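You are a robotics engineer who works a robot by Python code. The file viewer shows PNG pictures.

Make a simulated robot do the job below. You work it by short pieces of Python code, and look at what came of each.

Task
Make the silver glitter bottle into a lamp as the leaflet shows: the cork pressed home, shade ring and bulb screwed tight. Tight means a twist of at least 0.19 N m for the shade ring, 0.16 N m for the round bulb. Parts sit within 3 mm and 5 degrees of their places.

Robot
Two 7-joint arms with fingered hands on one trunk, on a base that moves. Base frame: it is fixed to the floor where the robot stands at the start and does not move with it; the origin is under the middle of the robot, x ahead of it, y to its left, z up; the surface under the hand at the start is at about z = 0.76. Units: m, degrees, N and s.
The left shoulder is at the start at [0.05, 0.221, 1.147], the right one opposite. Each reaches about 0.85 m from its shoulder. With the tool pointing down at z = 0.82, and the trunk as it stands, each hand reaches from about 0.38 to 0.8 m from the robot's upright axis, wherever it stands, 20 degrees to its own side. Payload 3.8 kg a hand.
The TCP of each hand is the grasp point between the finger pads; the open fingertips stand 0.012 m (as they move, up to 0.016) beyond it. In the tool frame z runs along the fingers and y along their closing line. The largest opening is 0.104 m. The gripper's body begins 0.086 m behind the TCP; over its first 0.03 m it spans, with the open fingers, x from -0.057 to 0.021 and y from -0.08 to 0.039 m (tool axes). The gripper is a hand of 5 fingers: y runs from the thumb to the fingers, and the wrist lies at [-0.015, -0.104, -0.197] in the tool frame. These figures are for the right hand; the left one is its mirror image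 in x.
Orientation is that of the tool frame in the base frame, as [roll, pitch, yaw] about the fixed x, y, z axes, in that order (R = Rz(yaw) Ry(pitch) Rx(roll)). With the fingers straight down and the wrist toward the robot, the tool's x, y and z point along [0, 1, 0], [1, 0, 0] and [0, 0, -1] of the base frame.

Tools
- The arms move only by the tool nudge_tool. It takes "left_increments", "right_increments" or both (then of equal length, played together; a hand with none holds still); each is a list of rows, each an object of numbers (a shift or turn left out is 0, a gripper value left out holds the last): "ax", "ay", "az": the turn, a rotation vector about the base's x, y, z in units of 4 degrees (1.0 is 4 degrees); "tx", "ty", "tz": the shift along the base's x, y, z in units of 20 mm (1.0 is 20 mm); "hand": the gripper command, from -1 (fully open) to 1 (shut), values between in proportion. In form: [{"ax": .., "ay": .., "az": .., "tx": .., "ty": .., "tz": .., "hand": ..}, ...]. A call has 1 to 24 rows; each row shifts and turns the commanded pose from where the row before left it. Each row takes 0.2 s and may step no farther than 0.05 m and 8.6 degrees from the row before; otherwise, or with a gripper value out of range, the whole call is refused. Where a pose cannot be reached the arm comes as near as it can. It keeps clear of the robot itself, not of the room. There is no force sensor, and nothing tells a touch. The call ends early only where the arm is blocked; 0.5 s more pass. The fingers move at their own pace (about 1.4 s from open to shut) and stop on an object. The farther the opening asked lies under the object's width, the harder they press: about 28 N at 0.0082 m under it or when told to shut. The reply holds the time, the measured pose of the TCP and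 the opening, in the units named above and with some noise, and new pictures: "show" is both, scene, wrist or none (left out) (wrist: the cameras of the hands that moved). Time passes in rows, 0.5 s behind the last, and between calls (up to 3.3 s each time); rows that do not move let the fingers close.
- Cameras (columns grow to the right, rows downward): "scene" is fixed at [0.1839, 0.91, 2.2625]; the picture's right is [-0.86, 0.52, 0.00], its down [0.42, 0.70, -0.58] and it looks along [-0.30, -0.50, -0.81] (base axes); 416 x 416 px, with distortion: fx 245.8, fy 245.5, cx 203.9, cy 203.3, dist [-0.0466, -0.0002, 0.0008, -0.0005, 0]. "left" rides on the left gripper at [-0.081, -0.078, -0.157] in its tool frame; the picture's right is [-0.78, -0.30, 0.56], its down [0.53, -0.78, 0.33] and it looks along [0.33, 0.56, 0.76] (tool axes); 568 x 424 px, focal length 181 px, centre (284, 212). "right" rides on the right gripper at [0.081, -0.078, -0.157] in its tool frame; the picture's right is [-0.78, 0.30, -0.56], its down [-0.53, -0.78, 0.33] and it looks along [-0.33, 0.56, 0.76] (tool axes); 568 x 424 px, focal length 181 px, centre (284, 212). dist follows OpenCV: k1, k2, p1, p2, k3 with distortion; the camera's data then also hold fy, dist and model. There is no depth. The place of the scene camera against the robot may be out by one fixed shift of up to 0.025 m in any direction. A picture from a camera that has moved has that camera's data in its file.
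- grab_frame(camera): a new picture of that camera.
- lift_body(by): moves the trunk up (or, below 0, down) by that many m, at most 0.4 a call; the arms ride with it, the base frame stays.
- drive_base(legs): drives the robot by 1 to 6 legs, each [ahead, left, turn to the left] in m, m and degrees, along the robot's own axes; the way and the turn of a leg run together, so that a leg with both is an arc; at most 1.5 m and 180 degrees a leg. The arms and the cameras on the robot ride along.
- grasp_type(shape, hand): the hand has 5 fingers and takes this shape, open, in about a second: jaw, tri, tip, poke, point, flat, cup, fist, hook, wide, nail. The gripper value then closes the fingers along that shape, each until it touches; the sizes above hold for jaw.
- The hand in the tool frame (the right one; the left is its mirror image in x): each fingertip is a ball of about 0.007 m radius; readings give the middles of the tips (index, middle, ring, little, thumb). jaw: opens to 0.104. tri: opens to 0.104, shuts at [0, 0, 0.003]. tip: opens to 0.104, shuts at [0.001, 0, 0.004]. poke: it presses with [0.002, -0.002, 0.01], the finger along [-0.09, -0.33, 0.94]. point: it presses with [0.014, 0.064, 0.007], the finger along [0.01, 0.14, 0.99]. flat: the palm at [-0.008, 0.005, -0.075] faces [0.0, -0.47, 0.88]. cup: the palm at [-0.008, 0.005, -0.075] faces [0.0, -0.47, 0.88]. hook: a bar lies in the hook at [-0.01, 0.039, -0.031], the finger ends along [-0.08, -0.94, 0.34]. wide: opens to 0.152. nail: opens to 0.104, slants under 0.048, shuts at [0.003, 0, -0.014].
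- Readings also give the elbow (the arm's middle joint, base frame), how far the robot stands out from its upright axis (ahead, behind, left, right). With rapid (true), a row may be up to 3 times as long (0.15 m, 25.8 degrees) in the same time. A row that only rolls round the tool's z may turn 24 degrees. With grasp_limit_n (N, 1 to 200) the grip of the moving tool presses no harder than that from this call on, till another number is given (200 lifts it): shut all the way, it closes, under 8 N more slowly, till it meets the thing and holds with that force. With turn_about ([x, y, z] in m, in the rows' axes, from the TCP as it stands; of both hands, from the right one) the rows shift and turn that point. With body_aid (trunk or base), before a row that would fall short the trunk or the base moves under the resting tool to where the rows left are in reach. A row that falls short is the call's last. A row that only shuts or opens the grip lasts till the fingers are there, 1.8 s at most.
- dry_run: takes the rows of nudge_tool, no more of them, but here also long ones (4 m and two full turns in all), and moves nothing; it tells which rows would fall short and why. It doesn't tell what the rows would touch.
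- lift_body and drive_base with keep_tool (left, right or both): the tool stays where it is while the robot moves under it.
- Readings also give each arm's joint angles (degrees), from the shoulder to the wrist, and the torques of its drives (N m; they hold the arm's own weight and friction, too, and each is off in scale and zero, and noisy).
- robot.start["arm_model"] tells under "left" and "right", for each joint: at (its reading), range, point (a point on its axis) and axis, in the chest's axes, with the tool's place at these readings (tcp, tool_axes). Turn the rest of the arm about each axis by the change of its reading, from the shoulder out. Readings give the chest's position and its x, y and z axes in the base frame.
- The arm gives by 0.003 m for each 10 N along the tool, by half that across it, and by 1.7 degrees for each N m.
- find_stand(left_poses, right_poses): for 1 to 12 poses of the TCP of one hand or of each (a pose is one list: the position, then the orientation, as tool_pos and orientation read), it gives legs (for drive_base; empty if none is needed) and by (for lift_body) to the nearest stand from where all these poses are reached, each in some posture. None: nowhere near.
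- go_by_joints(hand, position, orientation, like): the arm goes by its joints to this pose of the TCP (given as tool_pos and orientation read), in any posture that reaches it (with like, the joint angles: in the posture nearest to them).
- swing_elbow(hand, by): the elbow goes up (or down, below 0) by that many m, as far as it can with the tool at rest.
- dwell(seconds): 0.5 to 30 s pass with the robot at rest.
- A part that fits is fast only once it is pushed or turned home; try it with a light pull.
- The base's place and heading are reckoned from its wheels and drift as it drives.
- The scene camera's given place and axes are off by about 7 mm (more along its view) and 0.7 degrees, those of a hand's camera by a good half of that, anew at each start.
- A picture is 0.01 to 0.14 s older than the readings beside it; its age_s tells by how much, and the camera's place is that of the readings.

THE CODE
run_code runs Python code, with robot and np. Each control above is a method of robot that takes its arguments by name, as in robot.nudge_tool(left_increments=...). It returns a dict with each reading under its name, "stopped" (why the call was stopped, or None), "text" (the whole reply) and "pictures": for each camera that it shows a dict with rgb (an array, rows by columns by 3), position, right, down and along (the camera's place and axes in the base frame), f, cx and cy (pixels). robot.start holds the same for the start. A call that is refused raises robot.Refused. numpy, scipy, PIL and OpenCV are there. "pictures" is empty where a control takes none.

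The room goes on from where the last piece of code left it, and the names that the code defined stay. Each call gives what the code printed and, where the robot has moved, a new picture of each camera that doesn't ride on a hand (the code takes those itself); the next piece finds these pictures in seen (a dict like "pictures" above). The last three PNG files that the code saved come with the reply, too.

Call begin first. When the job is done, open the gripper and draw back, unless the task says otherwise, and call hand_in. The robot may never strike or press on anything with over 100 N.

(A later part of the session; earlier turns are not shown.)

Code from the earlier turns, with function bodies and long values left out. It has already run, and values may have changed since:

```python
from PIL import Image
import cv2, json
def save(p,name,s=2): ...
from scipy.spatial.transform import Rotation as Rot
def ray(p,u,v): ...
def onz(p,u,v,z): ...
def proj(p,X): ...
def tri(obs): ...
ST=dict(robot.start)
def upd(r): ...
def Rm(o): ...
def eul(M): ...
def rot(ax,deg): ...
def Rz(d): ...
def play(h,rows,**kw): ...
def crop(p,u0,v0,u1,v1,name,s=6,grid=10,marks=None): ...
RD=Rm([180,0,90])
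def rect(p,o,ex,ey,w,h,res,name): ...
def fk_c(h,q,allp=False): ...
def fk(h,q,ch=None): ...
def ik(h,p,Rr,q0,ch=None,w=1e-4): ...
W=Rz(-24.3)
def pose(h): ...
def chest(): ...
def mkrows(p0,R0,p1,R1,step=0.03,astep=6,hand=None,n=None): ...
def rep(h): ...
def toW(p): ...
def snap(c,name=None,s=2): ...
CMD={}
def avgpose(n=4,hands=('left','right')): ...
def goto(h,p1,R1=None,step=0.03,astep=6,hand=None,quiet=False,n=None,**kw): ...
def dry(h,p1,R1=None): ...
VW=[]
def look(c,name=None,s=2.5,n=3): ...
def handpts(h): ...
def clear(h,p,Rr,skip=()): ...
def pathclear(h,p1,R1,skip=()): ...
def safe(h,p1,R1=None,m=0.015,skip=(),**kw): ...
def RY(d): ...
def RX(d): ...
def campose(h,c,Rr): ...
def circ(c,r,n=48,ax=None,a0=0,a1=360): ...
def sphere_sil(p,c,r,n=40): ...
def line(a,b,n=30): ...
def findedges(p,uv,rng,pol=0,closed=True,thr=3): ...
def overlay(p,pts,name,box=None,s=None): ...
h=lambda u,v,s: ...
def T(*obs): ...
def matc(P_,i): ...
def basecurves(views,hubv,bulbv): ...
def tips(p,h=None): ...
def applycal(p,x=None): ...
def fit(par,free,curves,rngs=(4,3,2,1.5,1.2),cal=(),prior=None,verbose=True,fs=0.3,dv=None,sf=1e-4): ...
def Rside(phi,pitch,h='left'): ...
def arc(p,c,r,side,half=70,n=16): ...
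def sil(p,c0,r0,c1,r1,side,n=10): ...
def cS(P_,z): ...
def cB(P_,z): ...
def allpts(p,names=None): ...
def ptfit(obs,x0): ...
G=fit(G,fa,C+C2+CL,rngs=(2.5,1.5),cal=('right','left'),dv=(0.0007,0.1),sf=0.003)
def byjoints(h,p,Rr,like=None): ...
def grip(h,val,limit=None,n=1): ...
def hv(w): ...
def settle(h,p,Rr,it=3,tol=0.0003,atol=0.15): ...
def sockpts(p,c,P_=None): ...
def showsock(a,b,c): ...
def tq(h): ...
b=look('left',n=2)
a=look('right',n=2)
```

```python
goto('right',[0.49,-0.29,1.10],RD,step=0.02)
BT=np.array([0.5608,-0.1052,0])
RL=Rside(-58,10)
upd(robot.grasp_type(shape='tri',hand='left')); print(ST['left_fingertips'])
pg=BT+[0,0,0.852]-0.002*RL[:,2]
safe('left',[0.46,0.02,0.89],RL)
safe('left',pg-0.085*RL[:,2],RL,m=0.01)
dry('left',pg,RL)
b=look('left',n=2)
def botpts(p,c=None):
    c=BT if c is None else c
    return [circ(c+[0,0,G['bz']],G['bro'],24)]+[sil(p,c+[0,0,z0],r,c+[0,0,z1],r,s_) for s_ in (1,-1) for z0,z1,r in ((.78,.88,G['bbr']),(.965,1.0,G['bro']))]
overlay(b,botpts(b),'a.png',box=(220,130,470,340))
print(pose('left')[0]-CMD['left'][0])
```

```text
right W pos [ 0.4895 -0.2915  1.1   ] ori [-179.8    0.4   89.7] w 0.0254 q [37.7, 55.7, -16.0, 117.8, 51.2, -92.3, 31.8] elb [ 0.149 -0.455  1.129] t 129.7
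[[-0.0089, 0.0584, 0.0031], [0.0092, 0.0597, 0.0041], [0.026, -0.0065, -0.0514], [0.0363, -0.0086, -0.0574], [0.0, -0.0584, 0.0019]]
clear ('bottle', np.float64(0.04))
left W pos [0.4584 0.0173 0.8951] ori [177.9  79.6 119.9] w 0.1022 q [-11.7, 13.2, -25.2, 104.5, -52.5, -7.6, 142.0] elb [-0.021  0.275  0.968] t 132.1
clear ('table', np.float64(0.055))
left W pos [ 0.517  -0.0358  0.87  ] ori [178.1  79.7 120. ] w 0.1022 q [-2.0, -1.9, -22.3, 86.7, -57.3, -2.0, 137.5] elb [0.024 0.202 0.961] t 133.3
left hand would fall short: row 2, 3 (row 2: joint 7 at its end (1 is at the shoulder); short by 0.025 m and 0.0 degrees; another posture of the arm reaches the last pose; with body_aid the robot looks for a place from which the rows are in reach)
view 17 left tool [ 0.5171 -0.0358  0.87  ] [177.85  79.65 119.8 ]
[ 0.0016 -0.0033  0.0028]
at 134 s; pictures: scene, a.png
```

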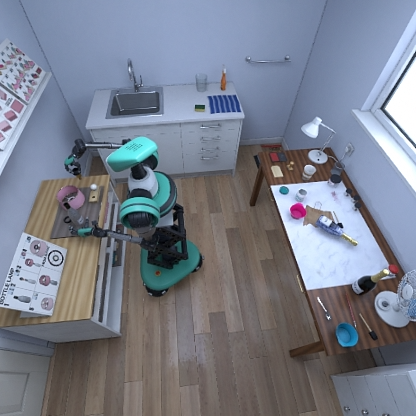

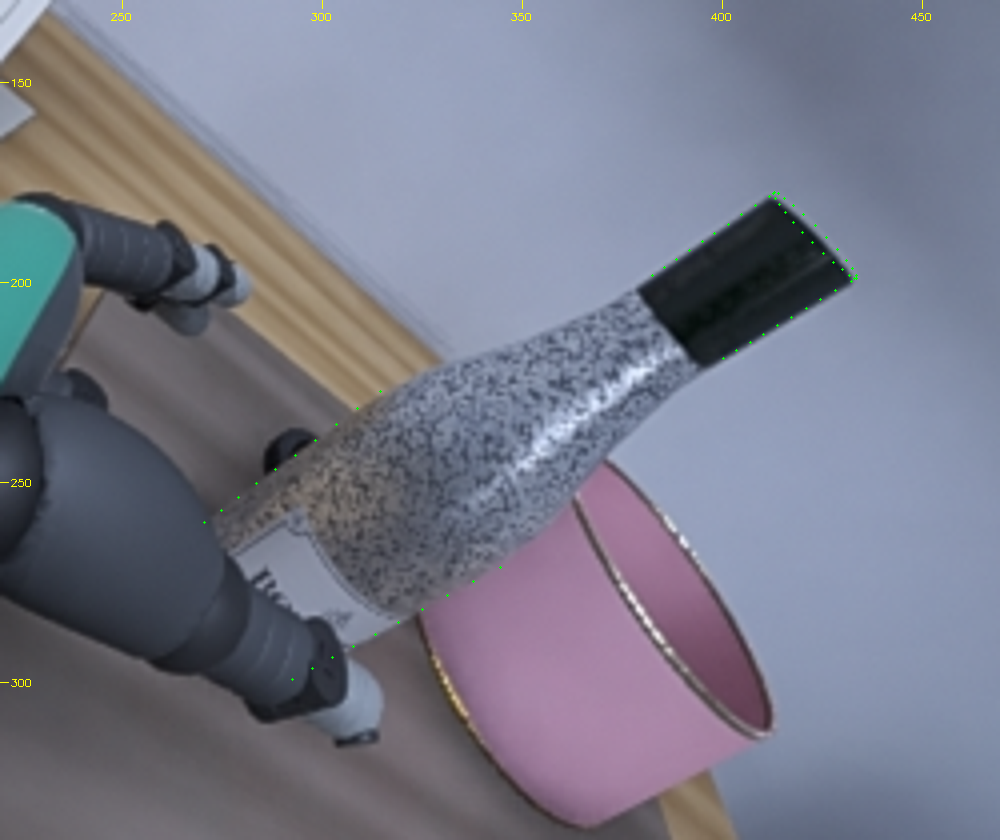

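```python
a=look('right',n=1); crop(a,225,205,325,300,'c.png',s=9); print(ST['right_width'],ST['right_fingertips'])
for phi in (-35,-45,-58):
  for pitch in (10,):
    Rr=Rside(phi,pitch); pg=BT+[0,0,0.852]-0.002*Rr[:,2]
    for q0 in ([10,10,-30,80,30,-20,60],[15,25,-50,80,-30,-30,130],[10,10,-30,80,-100,20,-160],[10,20,-40,80,120,20,-20]):
        q,e,an=ik('left',pg,Rr,np.array(q0,float),w=1e-3); print(phi,pitch,q.round(),round(e,4),round(an,1),fk('left',q)[2][3].round(3))
```

```text
view 18 right tool [ 0.4898 -0.2916  1.0999] [-179.8    0.4   89.7]
0.0254 [[0.0089, 0.0201, 0.0041], [-0.0081, 0.0234, 0.0032], [-0.0254, -0.0039, -0.0646], [-0.0365, -0.0068, -0.0699], [0.0012, -0.0215, 0.0023]]
-35 10 [ 11. -22. -25.  55.  62.  36.  13.] 0.0003 0.8 [0.088 0.101 0.993]
-35 10 [ 14. -13. -39.  63. -83. -41. 171.] 0.0026 6.3 [0.102 0.138 0.982]
-35 10 [  12.  -20.  -28.   56. -111.  -37. -170.] 0.0002 0.4 [0.091 0.108 0.991]
-35 10 [ 21.  -9. -51.  56.  97.  50.   7.] 0.0003 0.5 [0.13  0.153 0.988]
-45 10 [  8. -22. -17.  61.  44.  19.  24.] 0.0002 0.8 [0.074 0.104 0.988]
-45 10 [ 14.  -8. -39.  67. -81. -31. 171.] 0.0018 4.6 [0.102 0.165 0.976]
-45 10 [  11.  -15.  -29.   62. -110.  -25. -170.] 0.0001 0.3 [0.087 0.134 0.98 ]
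-45 10 [ 20.  -3. -51.  62.  98.  39.   6.] 0.0003 0.5 [0.128 0.184 0.981]
-58 10 [ 10. -14. -21.  65.  25.   7.  50.] 0.0001 0.2 [0.085 0.143 0.977]
-58 10 [ 16.  -2. -39.  68. -78. -16. 171.] 0.0013 3.5 [0.111 0.195 0.974]
-58 10 [  14.   -6.  -33.   65. -109.  -12. -164.] 0.0002 0.3 [0.102 0.176 0.974]
-58 10 [ 22.   4. -51.  65.  98.  24.   9.] 0.0003 0.8 [0.138 0.218 0.982]
at 135 s; pictures: scene, c.png
```

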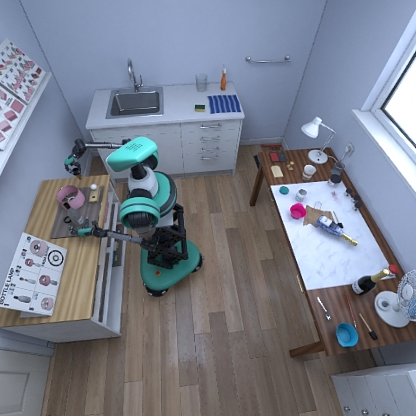

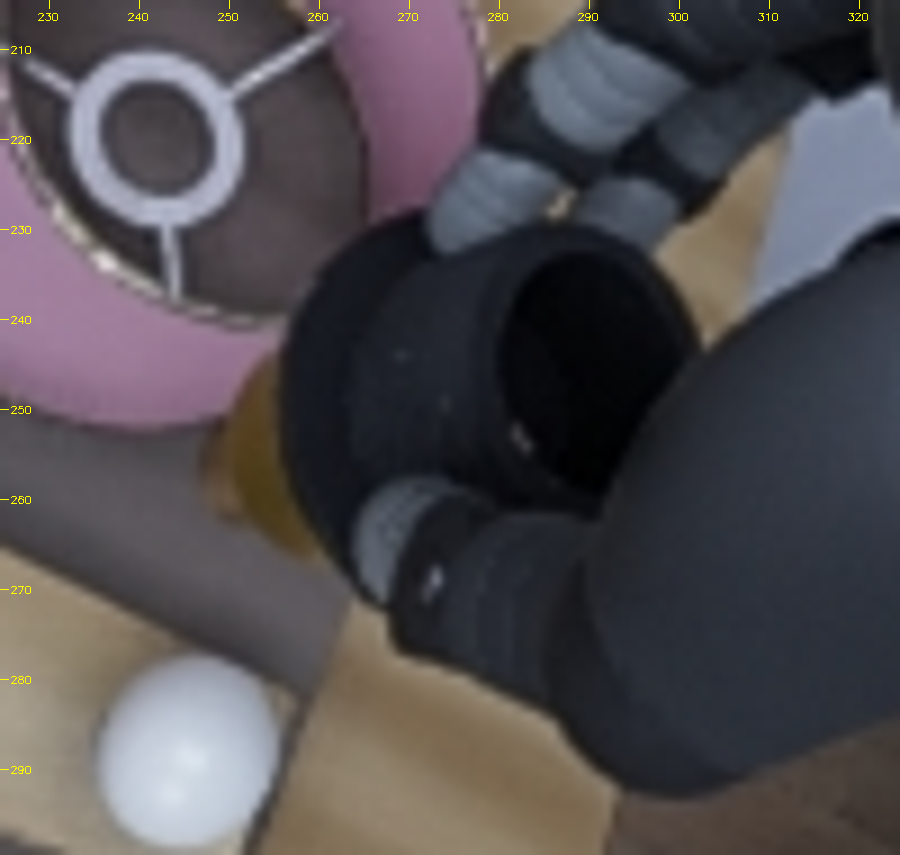

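```python
RL=Rside(-52,10); pg=BT+[0,0,0.852]-0.002*RL[:,2]
safe('left',[0.47,0.04,0.90],Rside(-58,10))
safe('left',[0.45,0.06,1.0],Rside(-58,10))
q,e,an=ik('left',[0.46,0.05,0.98],RL,np.array([15,20,-50,100,100,30,10.]),w=1e-3); print(q,e,an)
byjoints('left',[0.46,0.05,0.98],RL,q)
safe('left',pg-0.14*RL[:,2]+[0,0,0.01],RL)
safe('left',pg-0.085*RL[:,2],RL,m=0.01)
dry('left',pg,RL)
print(pose('left')[0]-CMD['left'][0])
```

```text
clear ('table', np.float64(0.055))
left W pos [0.4693 0.0371 0.9043] ori [178.2  79.6 120.1] w 0.1022 q [-9.5, 18.5, -25.8, 106.1, -47.3, -9.5, 142.4] elb [-0.011  0.304  0.969] t 136.1
clear ('table', np.float64(0.088))
left W pos [0.4486 0.0574 1.0028] ori [178.2  79.6 120.1] w 0.1022 q [-6.0, 37.7, -30.7, 127.2, -30.6, -27.7, 140.8] elb [0.011 0.388 1.009] t 137.3
[  9.5756  44.2902 -51.6459 121.9031 131.2671  43.1351 -12.1381] 0.00016383716389478027 0.44563628783336373
left W pos [0.4596 0.0498 0.9813] ori [-179.9   80.   128.3] w 0.1022 q [9.4, 43.9, -51.2, 122.1, 132.5, 43.3, -13.5] elb [0.066 0.407 1.029] t 141.1
clear ('table', np.float64(0.075))
left W pos [0.4751 0.0044 0.8868] ori [-179.9   80.   128.3] w 0.1022 q [9.4, 29.0, -54.8, 100.2, 112.8, 38.0, -0.5] elb [0.068 0.339 0.987] t 142.4
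clear ('table', np.float64(0.055))
left W pos [ 0.5075 -0.0387  0.8662] ori [-179.9   80.   128.3] w 0.1022 q [14.8, 18.7, -56.1, 87.0, 109.3, 36.4, 1.8] elb [0.096 0.293 0.978] t 143.4
every row is in reach
[-0.0006 -0.001  -0.0009]
at 143 s; pictures: scene
```

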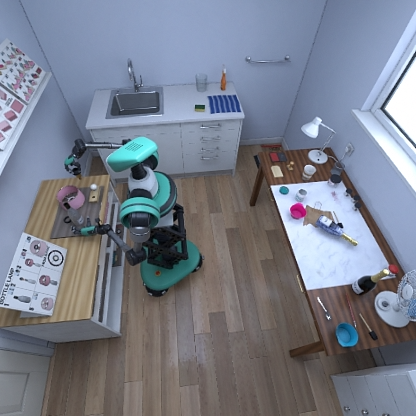

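```python
goto('left',pg,RL,step=0.012)
print(pose('left')[0]-CMD['left'][0])
b=look('left','b.png',2,n=2)
overlay(b,botpts(b),'a.png',box=(220,90,520,340))
def neckcurves(p):
    return [('neck',p,lambda P_,p,s_=s_:sil(p,cB(P_,P_['bz']-.035),P_['bro'],cB(P_,P_['bz']-.003),P_['bro'],s_,14),0,False) for s_ in (1,-1)]+[('bfar',p,lambda P_,p:arc(p,cB(P_,P_['bz']),P_['bro'],'far' if p['position'][2]>1.0 else 'near',75),0,False)]
G1=fit(G,['bx','by','bz'],neckcurves(b),prior={k:(G[k],0.001) for k in('bx','by','bz')})
t_,R_=b['tool']; print(R_.T@(np.array([G1['bx'],G1['by'],t_[2]])-t_))
vb_open=b
```

```text
left W pos [ 0.5602 -0.1045  0.8533] ori [-179.9   80.   128.3] w 0.1022 q [25.1, 3.7, -58.7, 64.4, 103.8, 35.5, 9.4] elb [0.149 0.215 0.989] t 145.5
[ 0.0007 -0.0009  0.001 ]
view 19 left tool [ 0.5605 -0.1046  0.8528] [-179.9   80.   128.3]
all med 0.142 {'bx': 0.5599, 'by': -0.1049, 'bz': 1.0001} {}
[ 0.     -0.0006 -0.0002]
at 147 s; pictures: scene, b.png, a.png
```

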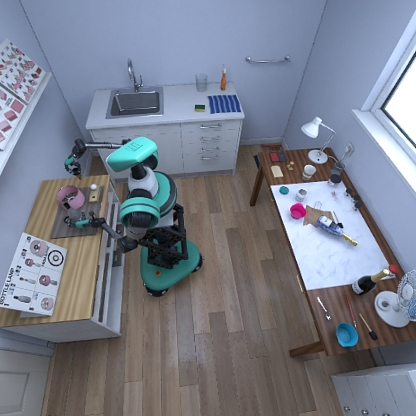

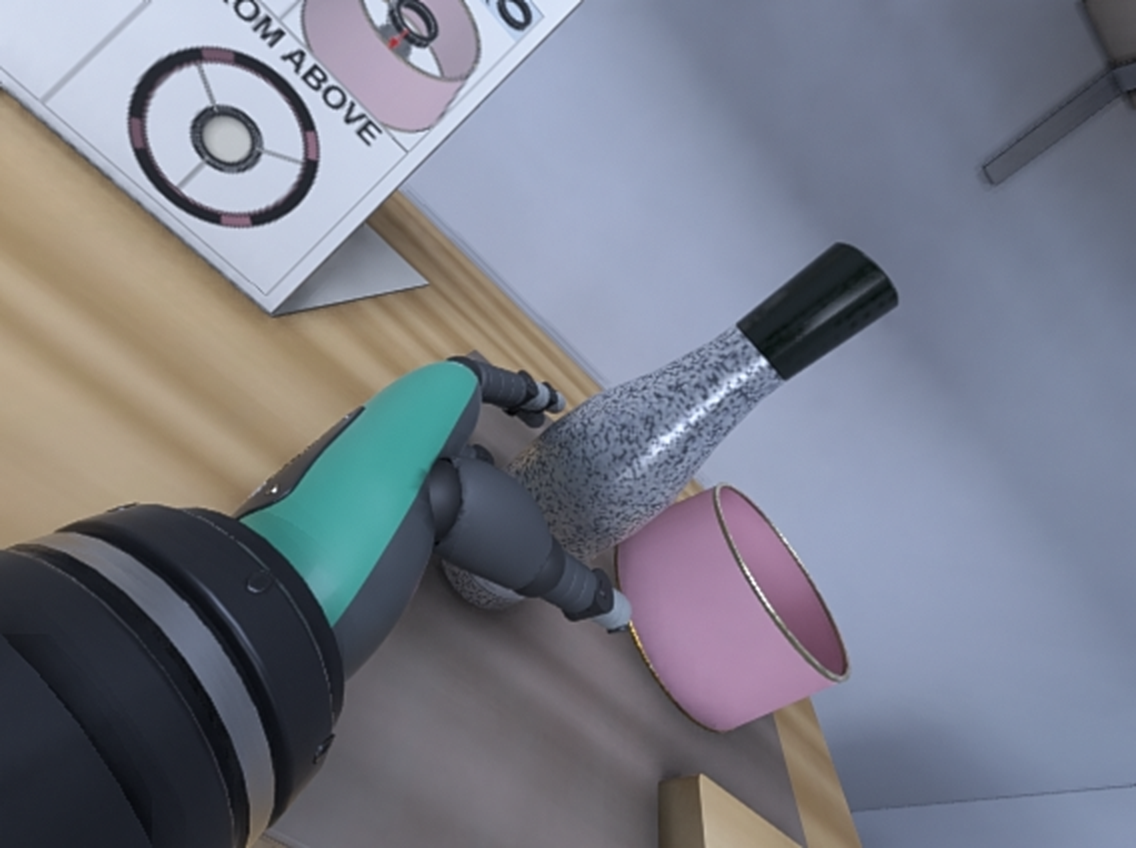

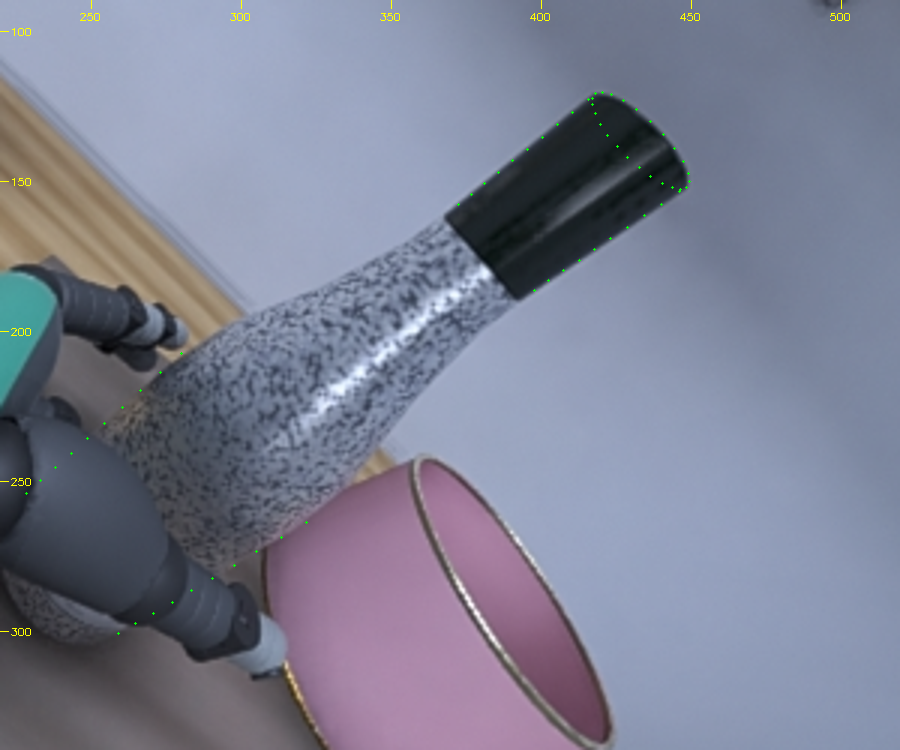

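```python
grip('left',hv(0.076))
grip('left',1,limit=4,n=4)
b=look('left',n=1); fit(G,['bx','by','bz'],neckcurves(b),prior={k:(G[k],0.001) for k in('bx','by','bz')})
grip('left',1,limit=12,n=3)
b=look('left',n=2); fit(G,['bx','by','bz'],neckcurves(b),prior={k:(G[k],0.001) for k in('bx','by','bz')})
overlay(b,botpts(b),'a.png',box=(220,90,520,340)); rep('left')
```

```text
left w 0.0762 tips [[-0.0087, 0.0452, 0.0036], [0.009, 0.0461, 0.0046], [0.0246, -0.0065, -0.0553], [0.036, -0.0088, -0.0635], [-0.0002, -0.0464, 0.0027]]
left w 0.0631 tips [[-0.0091, 0.0393, 0.0036], [0.0085, 0.0395, 0.0043], [0.025, -0.0069, -0.0617], [0.0369, -0.0067, -0.0664], [0.0005, -0.0403, 0.003]]
view 20 left tool [ 0.5595 -0.1047  0.8531] [-179.9   80.   128.3]
all med 0.137 {'bx': 0.5599, 'by': -0.1049, 'bz': 1.0001} {}
left w 0.0616 tips [[-0.0082, 0.0383, 0.0039], [0.0085, 0.0395, 0.0043], [0.0266, -0.0046, -0.0651], [0.0377, -0.0062, -0.07], [-0.0004, -0.0386, 0.0029]]
view 21 left tool [ 0.5597 -0.1043  0.8531] [179.6  80.  127.7]
all med 0.126 {'bx': 0.5599, 'by': -0.1047, 'bz': 1.0002} {}
left W pos [ 0.5597 -0.1043  0.8531] ori [179.6  80.  127.7] w 0.0621 q [25.2, 3.6, -58.7, 64.1, 103.6, 35.4, 9.6] elb [0.149 0.215 0.989] t 152.4
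at 152 s; pictures: scene, a.png
```

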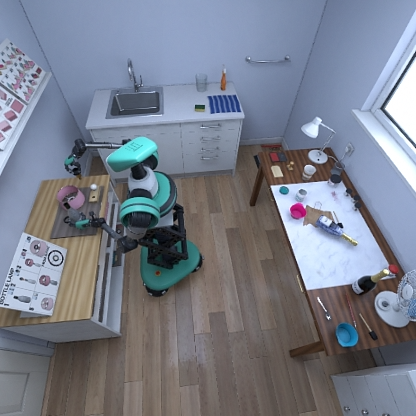

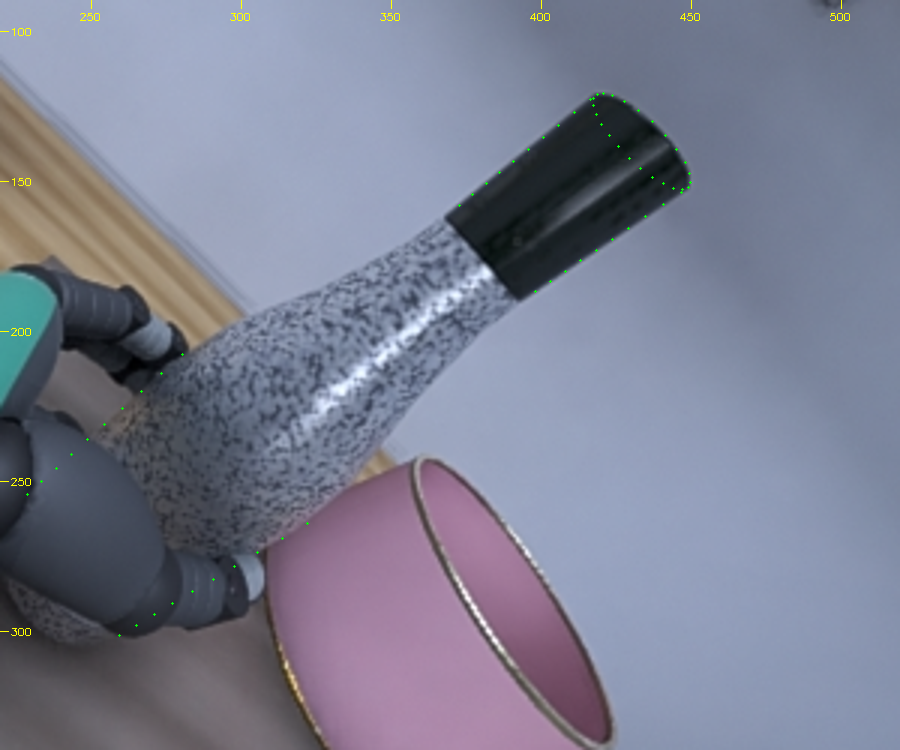

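```python
SV=[]
goto('right',[0.561,-0.105,1.105],Rz(0)@RD,step=0.02)
for y in (-15,30,75):
    safe('right',[0.561,-0.105,1.093],Rz(y)@RD,skip=('bottle',))
    b=look('left',n=2); b['rt']=pose('right'); a=look('right',n=2); a['rt']=a['tool']; SV.append((a,b))
crop(SV[0][1],400,0,568,170,'a.png',s=6); crop(SV[2][1],400,0,568,170,'b.png',s=6); crop(SV[1][0],200,205,325,300,'c.png',s=8)
```

```text
right W pos [ 0.5619 -0.1032  1.1051] ori [-179.8    0.4   89.7] w 0.0256 q [61.0, 24.4, -40.6, 99.1, 32.0, -99.8, 41.4] elb [ 0.269 -0.323  1.129] t 154.8
clear ('shelf', np.float64(0.139))
right W pos [ 0.5608 -0.106   1.0927] ori [-179.8    0.3   74.9] w 0.025 q [61.4, 21.8, -43.7, 97.8, 24.4, -105.7, 54.9] elb [ 0.277 -0.307  1.122] t 155.9
view 22 left tool [ 0.5598 -0.1042  0.8531] [179.6  80.  127.8]
view 23 right tool [ 0.5605 -0.1059  1.0927] [-179.9    0.4   74.9]
clear ('shelf', np.float64(0.131))
right W pos [ 0.5608 -0.1059  1.0928] ori [179.9   0.5 119.8] w 0.0251 q [58.4, 29.2, -36.7, 96.7, 50.2, -87.3, 11.4] elb [ 0.257 -0.346  1.122] t 160.0
view 24 left tool [ 0.5598 -0.1042  0.853 ] [179.6  80.  127.8]
view 25 right tool [ 0.5607 -0.106   1.0927] [179.9   0.4 119.7]
clear ('shelf', np.float64(0.118))
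right W pos [ 0.5614 -0.1051  1.0926] ori [-179.9    0.   165. ] w 0.0251 q [64.7, 24.9, -34.7, 76.1, 76.0, -92.2, -39.8] elb [ 0.279 -0.329  1.146] t 164.1
view 26 left tool [ 0.5597 -0.1042  0.853 ] [-179.9   80.   128.3]
view 27 right tool [ 0.5609 -0.1057  1.0938] [-180.     0.1  164.8]
at 166 s; pictures: scene, a.png, b.png, c.png
```

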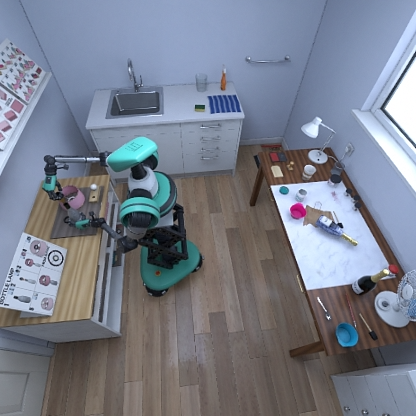

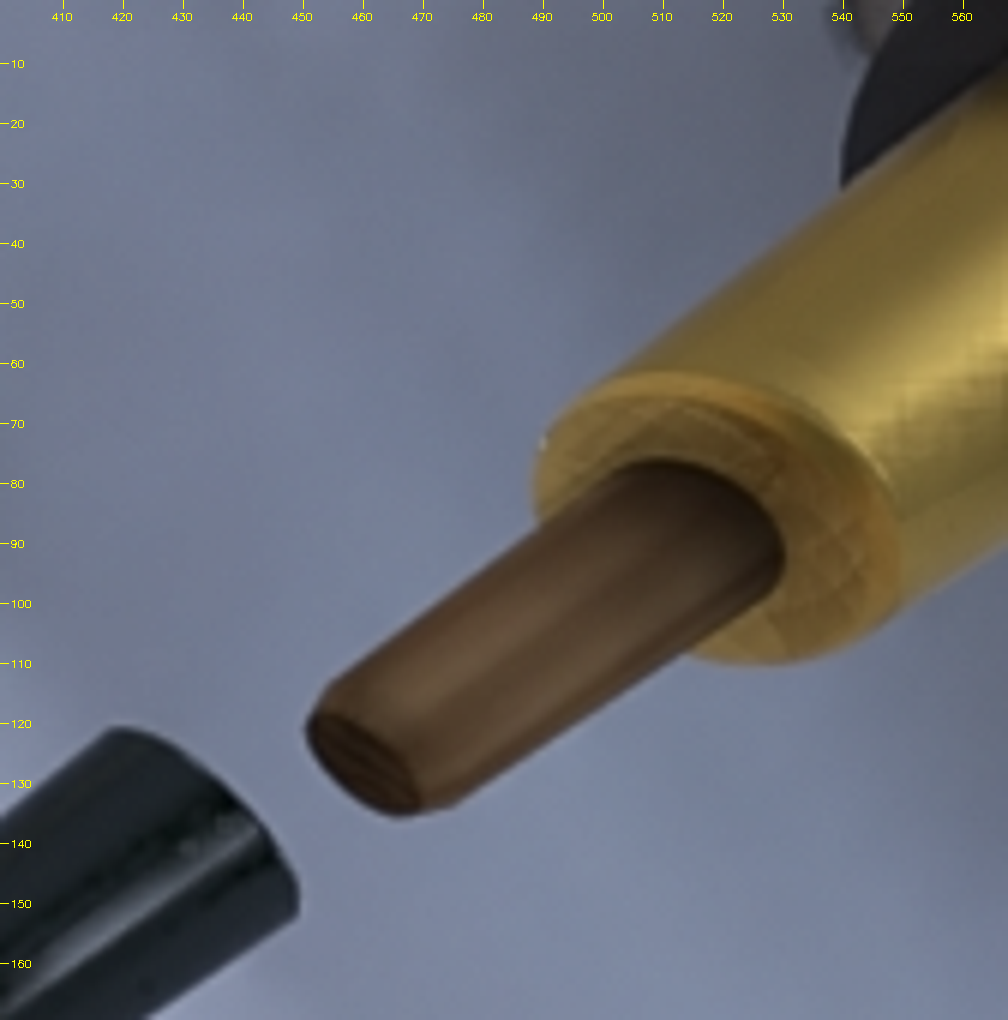

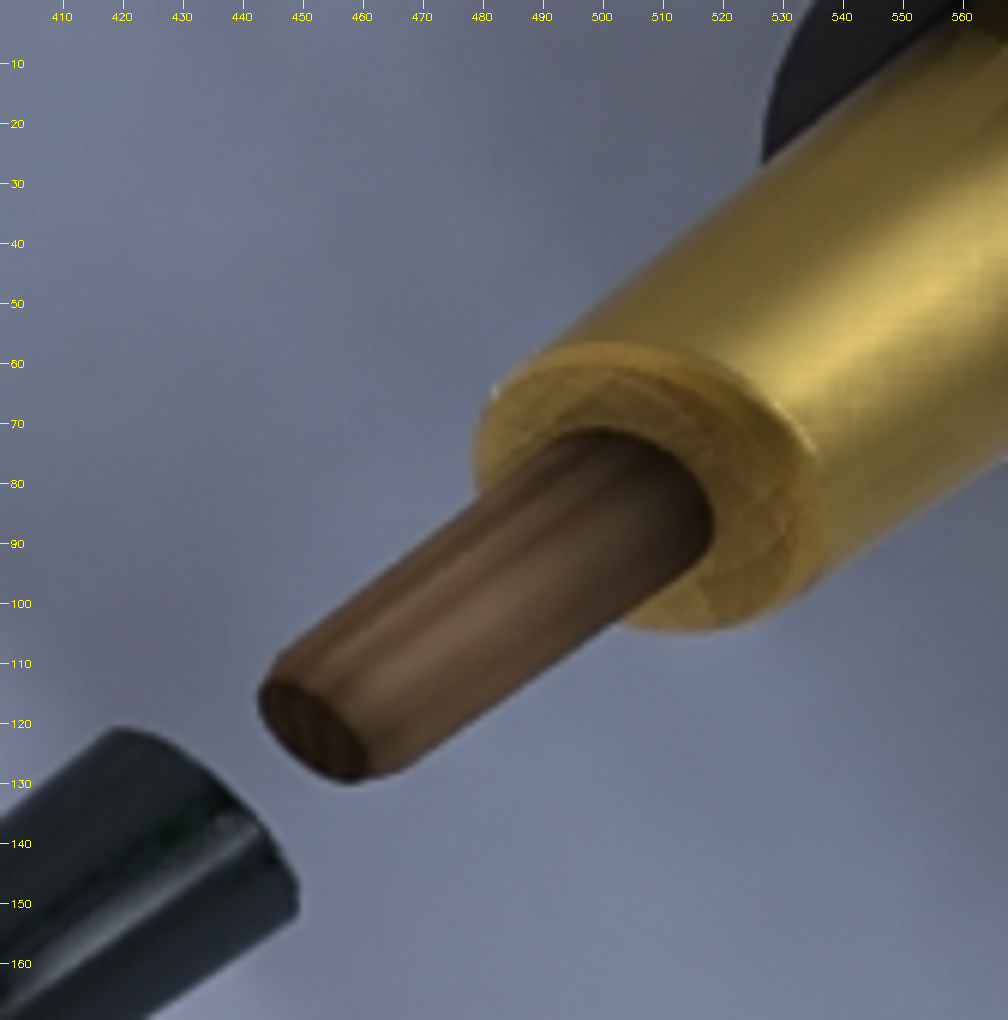

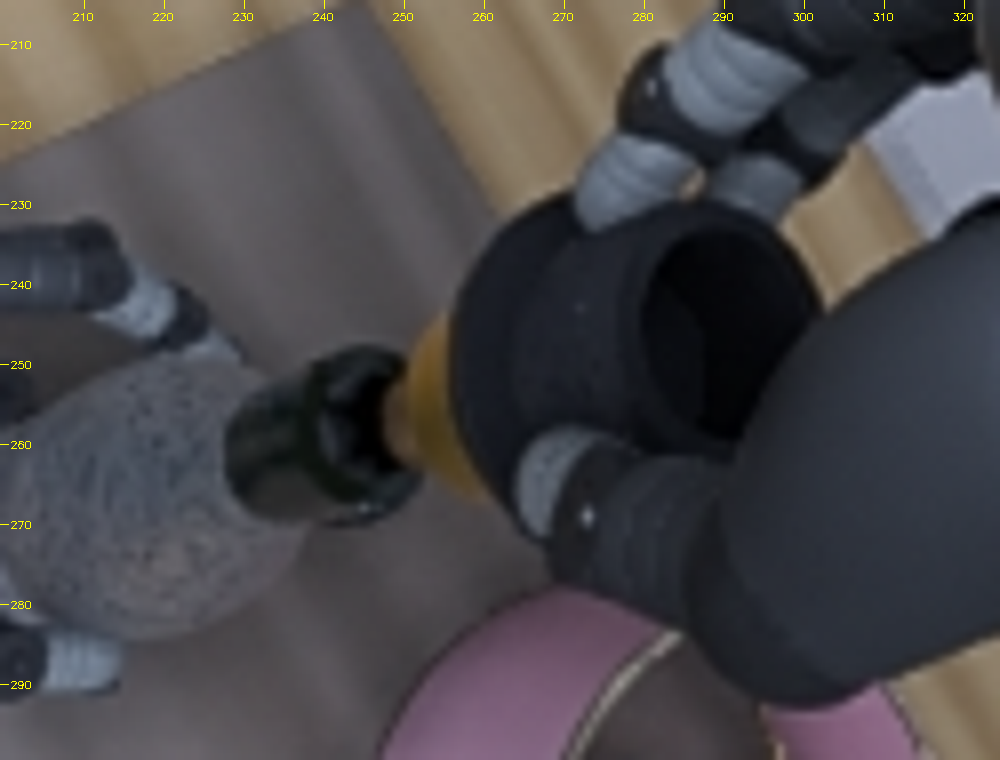

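```python
def arcx(p,c,ax,r,side,half=70,n=16):
    ax=np.array(ax)/np.linalg.norm(ax); d=p['position']-c; e1=d-(d@ax)*ax; e1/=np.linalg.norm(e1); e2=np.cross(ax,e1)
    a=np.radians(np.linspace(-half,half,n,endpoint=half<180))+(0 if side=='near' else np.pi)
    return c+r*(np.cos(a)[:,None]*e1+np.sin(a)[:,None]*e2)
def kfr(P_,p):
    t_,R_=p['rt']; c=t_+R_@np.array([P_['kx'],P_['ky'],P_['kz']]); ax=R_@np.array([P_['ka'],P_['kb'],-1]); ax/=np.linalg.norm(ax)
    if p['cam']=='left': c=c+np.array([P_['ox'],P_['oy'],P_['oz']])
    return c,ax
def kcurves(a,b):
    Cc=[]
    if b is not None:
        for s_ in (1,-1):
            def f(P_,p,s_=s_): c,ax=kfr(P_,p); return sil(p,c-ax*.023,P_['kr'],c-ax*.008,P_['kr'],s_,10)
            Cc.append(('cork',b,f,0,False))
            def f(P_,p,s_=s_): c,ax=kfr(P_,p); return sil(p,c+ax*.003,P_['kbr'],c+ax*.022,P_['kbr'],s_,10)
            Cc.append(('brass',b,f,0,False))
        def f(P_,p): c,ax=kfr(P_,p); return arcx(p,c,ax,P_['kr'],'near',75)
        Cc.append(('root',b,f,0,False))
        def f(P_,p): c,ax=kfr(P_,p); return arcx(p,c-ax*P_['kl'],ax,P_['ktr'],'far',75)
        Cc.append(('tip',b,f,0,False))
    if a is not None:
        def f(P_,p): c,ax=kfr(P_,p); return arcx(p,c+ax*(G['sz']-G['sbz']),ax,G['sri'],'near',180,24)
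        Cc.append(('sin',a,f,1,True))
        def f(P_,p): c,ax=kfr(P_,p); return arcx(p,c+ax*(G['sfz']-G['sbz']),ax,G['sfr'],'near',70)
        Cc.append(('sfl',a,f,0,False))
        def f(P_,p): c,ax=kfr(P_,p); return arcx(p,c,ax,G['sbr'],'near',45)
        Cc.append(('sb',a,f,0,False))
    return Cc
K=dict(kx=0.,ky=0.,kz=.049,ka=0.,kb=0.,kr=.0088,kbr=.0165,kl=.028,ktr=.007,ox=0.,oy=0.,oz=0.)
pr=dict(ox=(0,.001),oy=(0,.001),oz=(0,.001))
KC=sum([kcurves(a,b) for a,b in SV],[])
K=fit(K,['kx','ky','kz','ka','kb','ox','oy','oz'],KC,rngs=(8,6,4),prior=pr)
K=fit(K,list(K),KC,rngs=(4,3,2,1.5),prior=pr,verbose=2)
overlay(SV[0][1],[c[2](K,c[1]) for c in KC if c[1] is SV[0][1]],'a.png',box=(400,0,568,170))
overlay(SV[1][0],[c[2](K,c[1]) for c in KC if c[1] is SV[1][0]],'b.png',box=(220,205,325,300))
```

```text
all med 0.554 {'kx': -0.004, 'ky': 0.0014, 'kz': 0.0512, 'ka': -0.009, 'kb': 0.0014, 'ox': -0.0009, 'oy': -0.0001, 'oz': -0.0} {}
cork/22 n10 0.04 +0.01 | brass/22 n4 0.21 -0.08 | cork/22 n10 0.14 +0.14 | brass/22 n10 0.16 +0.10 | root/22 n16 0.33 -0.33 | tip/22 n16 0.10 +0.10 | sin/23 n12 0.10 +0.06 | sfl/23 n14 0.49 -0.33 | sb/23 n13 0.19 +0.09 | cork/24 n10 0.78 -0.78 | brass/24 n6 1.10 -1.10 | cork/24 n10 0.40 -0.40 | brass/24 n10 0.62 -0.62 | root/24 n16 0.42 +0.31 | tip/24 n16 0.16 -0.12 | sin/25 n11 0.10 +0.01 | sfl/25 n13 0.17 -0.05 | sb/25 n11 0.53 +0.53 | cork/26 n10 0.16 +0.16 | brass/26 n6 0.12 +0.12 | cork/26 n10 0.06 +0.05 | brass/26 n10 0.13 +0.10 | root/26 n5 1.39 +1.39 | tip/26 n4 1.25 -1.25 | sin/27 n10 1.27 -1.27 | sfl/27 n9 1.14 +1.14 | sb/27 n6 1.19 +1.19
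all med 0.242 {'kx': -0.004, 'ky': 0.0014, 'kz': 0.0517, 'ka': -0.0176, 'kb': -0.0006, 'kr': 0.009, 'kbr': 0.0165, 'kl': 0.0276, 'ktr': 0.0075, 'ox': -0.0005, 'oy': -0.0004, 'oz': 0.0006} {}
at 166 s; pictures: a.png, b.png
```

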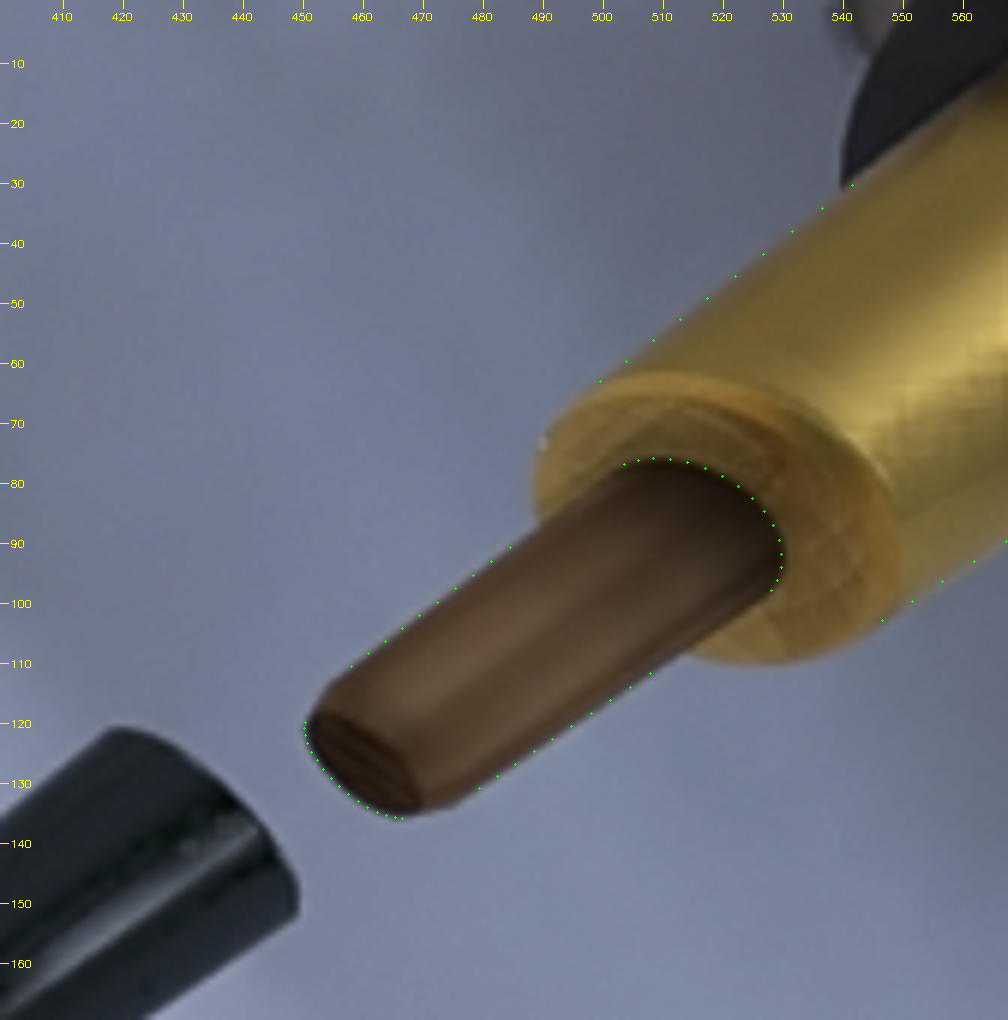

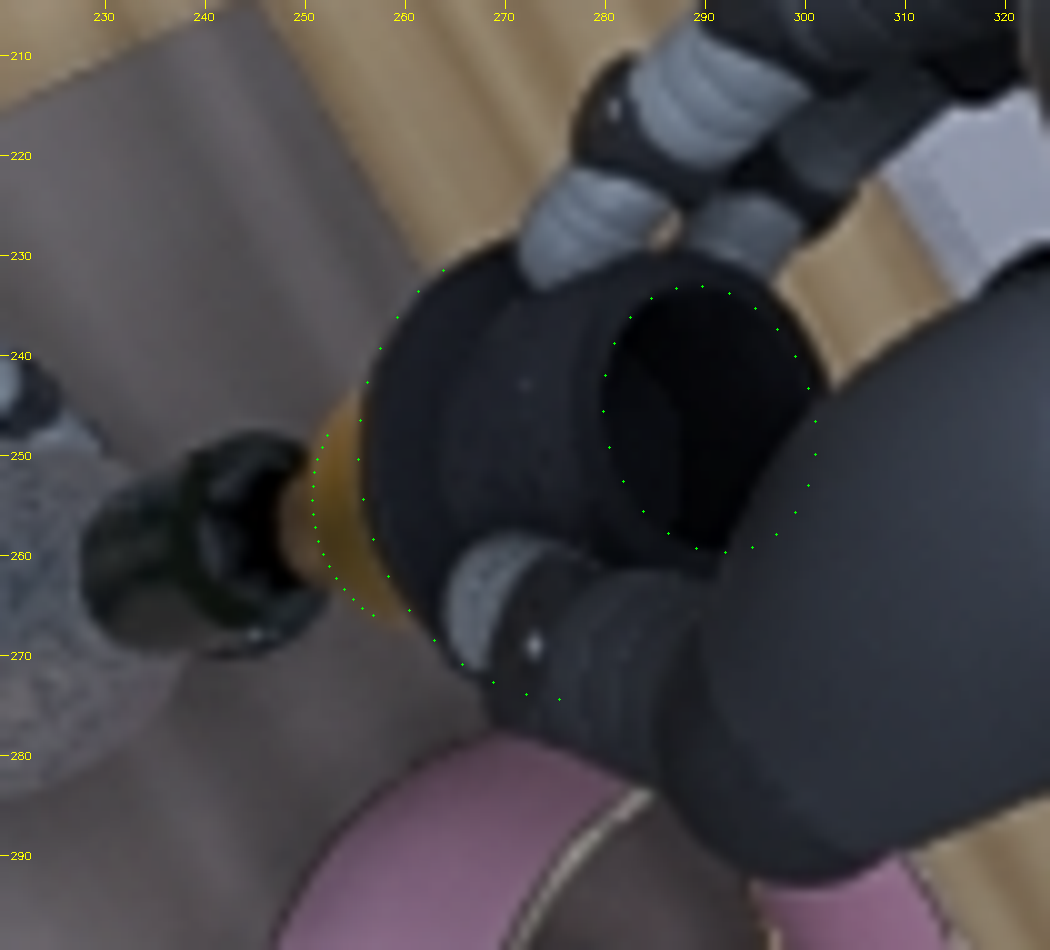

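```python
a=look('right',n=1); a['rt']=a['tool']
ims=[]
for p in (VW[12],VW[16],VW[18],VW[23],VW[25],VW[27],a):
    p['rt']=p['tool']
    k=fit(K,['kx','ky'],kcurves(p,None),rngs=(3,2,1.5),verbose=0); print(p['id'],p['st']['time_s'],round(k['kx'],4),round(k['ky'],4),p['st']['right_width'],p['st']['right_fingertips'][0],p['st']['right_fingertips'][1],p['st']['right_fingertips'][4], p['tool'][1].T@(p['nom'][0]-p['tool'][0]))
    ims.append(cv2.resize(np.clip(p['rgb'][215:280,240:310]*1.8,0,255).astype(np.uint8),None,fx=5,fy=5,interpolation=cv2.INTER_CUBIC))
ims.append(ims[-1]*0)
Image.fromarray(np.vstack([np.hstack(ims[:4]),np.hstack(ims[4:])])).save('a.png')
```

```text
view 28 right tool [ 0.5609 -0.1057  1.0938] [-180.     0.1  164.8]
12 120.7 -0.0009 0.003 0.0268 [0.0103, 0.0214, 0.004] [-0.008, 0.0224, 0.0045] [0.0, -0.0225, 0.0033] [ 0.081  -0.0764 -0.1584]
16 127.3 -0.0035 -0.0003 0.0255 [0.01, 0.0185, 0.0035] [-0.0081, 0.0234, 0.0032] [-0.0013, -0.0217, 0.0031] [ 0.0806 -0.0787 -0.1559]
18 134.8 -0.0017 -0.0004 0.0254 [0.0089, 0.0201, 0.0041] [-0.0081, 0.0234, 0.0032] [0.0012, -0.0215, 0.0023] [ 0.0815 -0.0784 -0.1556]
23 157.9 -0.0043 0.0014 0.0251 [0.0076, 0.0196, 0.0044] [-0.0078, 0.0228, 0.0029] [0.0002, -0.023, 0.0023] [ 0.0806 -0.0765 -0.1573]
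25 162.0 -0.004 0.0012 0.025 [0.0096, 0.0191, 0.0035] [-0.0078, 0.0229, 0.0036] [0.0007, -0.0218, 0.0031] [ 0.0805 -0.0771 -0.1577]
27 166.1 -0.0021 0.0002 0.0256 [0.0096, 0.0191, 0.0035] [-0.0078, 0.0229, 0.0036] [0.001, -0.0223, 0.003] [ 0.0816 -0.0775 -0.1558]
28 166.6 -0.002 0.0003 0.0256 [0.0096, 0.0191, 0.0035] [-0.0078, 0.0229, 0.0036] [0.001, -0.0223, 0.003] [ 0.0816 -0.0775 -0.1558]
at 167 s; pictures: scene, a.png
```

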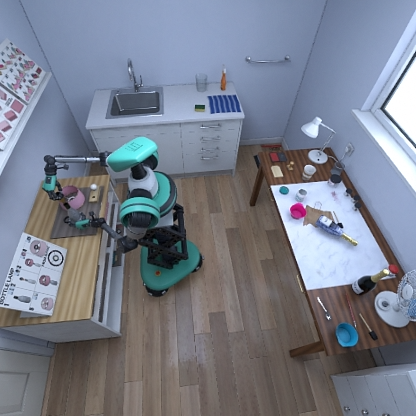

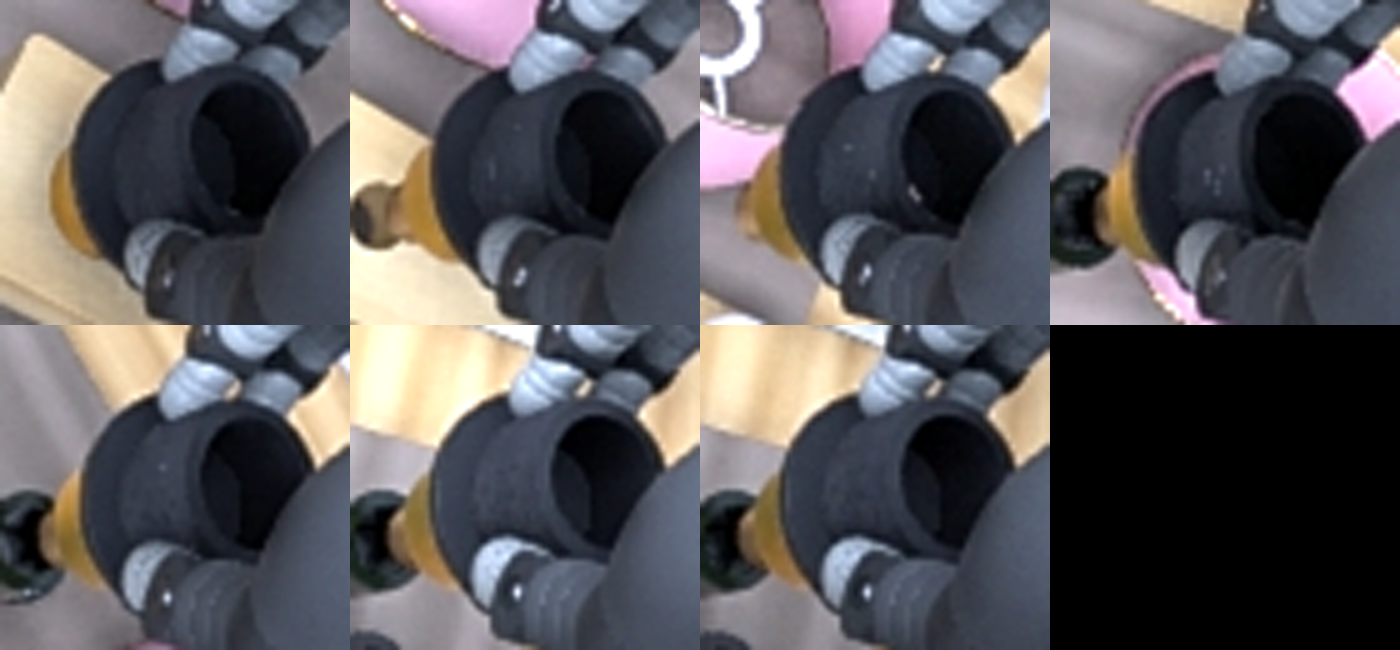

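```python
OFF={}
for hnd in ('right','left'):
    vs=[p for p in VW if p['cam']==hnd]
    cs=np.array([p['tool'][1].T@(p['nom'][0]-p['tool'][0]) for p in vs]); Ms=Rot.from_matrix([p['tool'][1].T@p['nom'][1] for p in vs])
    OFF[hnd]=(cs.mean(0),Ms.mean().as_matrix()); print(hnd,cs.mean(0),cs.std(0),np.degrees((Ms*Ms.mean().inv()).as_rotvec()).std(0))
def camtool(p):
    c,M=p['nom']; o,Mo=OFF[p['cam']]; R_=M@Mo.T; return c-R_@o,R_
for p in VW:
    t_,R_=camtool(p); st=p['st']
    ch=(W.T@np.array(st['chest position']),W.T@np.array(st['chest axes']).T)
    f_,Rf,_=fk(p['cam'],st[p['cam']+'_joint angles'],ch)
    print(p['id'],p['cam'][0],t_,'read-cam',((p['tool'][0]-t_)*1e3).round(1),np.degrees(Rot.from_matrix(p['tool'][1]@R_.T).as_rotvec()).round(2),'fk-cam',((f_-t_)*1e3).round(1),'dv',(p.get('dv',np.zeros(6))[:3]*1e3).round(1))
```

```text
right [ 0.0809 -0.0775 -0.1572] [0.0006 0.0009 0.0012] [0.079  0.0621 0.0825]
left [-0.0814 -0.0783 -0.158 ] [0.0005 0.0006 0.0011] [0.0586 0.0689 0.0802]
0 r [ 0.52   -0.3803  0.9199] read-cam [ 0.9  0.8 -1.8] [ 0.04 -0.08  0.12] fk-cam [1.2 1.4 1.7] dv [0.6 0.9 0.5]
1 r [ 0.5133 -0.4244  0.8502] read-cam [-0.8  1.2 -2.3] [-0.15  0.09 -0.  ] fk-cam [-1.5  0.4 -3. ] dv [-0.9  1.4 -1.5]
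2 r [ 0.6002 -0.3602  0.933 ] read-cam [-0.3  0.1 -1. ] [ 0.04  0.01 -0.06] fk-cam [-0.1 -0.4 -0.6] dv [1.  0.3 0.6]
3 r [ 0.6903 -0.3094  0.9019] read-cam [ 1.6 -0.2 -0.7] [-0.   -0.09 -0.11] fk-cam [ 1.9 -0.2  1.2] dv [ 0.7 -0.5  1.2]
4 r [ 0.5922 -0.18    1.0517] read-cam [-1.5 -0.3 -1.3] [-0.11 -0.03 -0.09] fk-cam [-1.7  0.9  0.9] dv [-1.  -0.4 -0.1]
5 r [ 0.5722 -0.1407  1.0611] read-cam [0.4 0.4 0.6] [-0.14  0.08  0.19] fk-cam [-0.1  1.3  1. ] dv [ 0.7 -0.1  0.9]
6 l [0.4993 0.02   0.9026] read-cam [-0.4 -0.2 -0.2] [-0.    0.08 -0.02] fk-cam [-0.5  0.9  0.4] dv [0.1 0.3 0.2]
7 l [ 0.5612 -0.0601  1.0718] read-cam [-0.7 -1.4 -0.5] [-0.02 -0.02  0.02] fk-cam [-1.3  0.4  1.2] dv [-0.8 -0.8 -0.6]
8 l [0.5297 0.019  0.9036] read-cam [ 0.9 -1.1 -0.5] [ 0.13 -0.01 -0.  ] fk-cam [ 0.9 -0.6  0.2] dv [ 0.4 -0.7 -0.3]
9 r [ 0.4631 -0.2893  0.9623] read-cam [-1.4 -0.8 -0. ] [ 0.01 -0.1  -0.01] fk-cam [-1.7 -0.4 -0.1] dv [-0.9 -0.4 -0.9]
10 r [ 0.4797 -0.3023  0.8958] read-cam [1.3 0.5 0.6] [0.   0.02 0.03] fk-cam [ 0.2  1.8 -0.2] dv [0. 0. 0.]
11 l [ 0.4298 -0.0644  0.8938] read-cam [ 0.4  1.9 -0.5] [ 0.08  0.13 -0.04] fk-cam [-0.4  1.3 -0.9] dv [0. 0. 0.]
12 r [ 0.4796 -0.3002  0.8522] read-cam [-1.1 -0.3 -1.1] [-0.05 -0.06 -0.07] fk-cam [-1.2  0.6  0.3] dv [0. 0. 0.]
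13 l [ 0.4299 -0.0644  0.8938] read-cam [ 0.3  2.  -0.5] [ 0.08  0.12 -0.04] fk-cam [-0.4  1.3 -0.8] dv [0. 0. 0.]
14 l [ 0.4299 -0.0644  0.8938] read-cam [ 0.4  1.9 -0.5] [ 0.08  0.12 -0.04] fk-cam [-0.4  1.2 -0.9] dv [0. 0. 0.]
15 l [ 0.4299 -0.0644  0.8938] read-cam [ 0.3  1.9 -0.5] [ 0.08  0.12 -0.04] fk-cam [-0.4  1.2 -0.8] dv [0. 0. 0.]
16 r [ 0.4771 -0.3013  0.904 ] read-cam [1.1 0.3 1.1] [-0.    0.08  0.03] fk-cam [0.7 1.5 0.4] dv [0. 0. 0.]
17 l [ 0.5166 -0.036   0.8698] read-cam [0.5 0.1 0.2] [ 0.05 -0.09  0.15] fk-cam [-1.1  1.5  0.1] dv [0. 0. 0.]
18 r [ 0.4892 -0.2907  1.0984] read-cam [ 0.5 -0.9  1.5] [-0.08  0.13 -0.01] fk-cam [-0.6  0.6  1.7] dv [0. 0. 0.]
19 l [ 0.5594 -0.1037  0.8531] read-cam [ 1.2 -0.9 -0.2] [-0.02 -0.08 -0.01] fk-cam [ 0.7 -0.5 -0.2] dv [0. 0. 0.]
20 l [ 0.5594 -0.1038  0.853 ] read-cam [ 0.1 -0.9  0.1] [-0.03 -0.11  0.01] fk-cam [ 0.8 -0.4 -0.3] dv [0. 0. 0.]
21 l [ 0.5596 -0.1034  0.853 ] read-cam [ 0.1 -0.9  0.1] [-0.01 -0.11 -0.05] fk-cam [ 0.3 -0.9 -0.6] dv [0. 0. 0.]
22 l [ 0.5597 -0.1034  0.8529] read-cam [ 0.  -0.8  0.2] [-0.01 -0.08  0.  ] fk-cam [ 0.4 -0.5 -0.3] dv [0. 0. 0.]
23 r [ 0.5613 -0.1063  1.0927] read-cam [-0.7  0.4 -0. ] [-0.06 -0.03  0.03] fk-cam [ 0.4 -0.1  1.5] dv [0. 0. 0.]
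24 l [ 0.5597 -0.1033  0.8529] read-cam [ 0.1 -0.9  0.2] [-0.02 -0.08  0.  ] fk-cam [ 0.4 -0.6 -0.3] dv [0. 0. 0.]
25 r [ 0.5612 -0.106   1.0932] read-cam [-0.5  0.  -0.5] [ 0.04 -0.02 -0.1 ] fk-cam [0.1 0.4 0.8] dv [0. 0. 0.]
26 l [ 0.5596 -0.1032  0.8529] read-cam [ 0.  -1.   0.1] [-0.04 -0.07 -0.02] fk-cam [ 0.5 -0.6 -0.5] dv [0. 0. 0.]
27 r [ 0.5603 -0.1057  1.0925] read-cam [ 0.6 -0.   1.3] [ 0.08  0.07 -0.03] fk-cam [0.6 0.4 0.6] dv [0. 0. 0.]
28 r [ 0.5603 -0.1056  1.0925] read-cam [ 0.6 -0.   1.3] [ 0.08  0.07 -0.03] fk-cam [0.6 0.3 0.6] dv [0. 0. 0.]
at 167 s; pictures: none, as the robot has not moved
```

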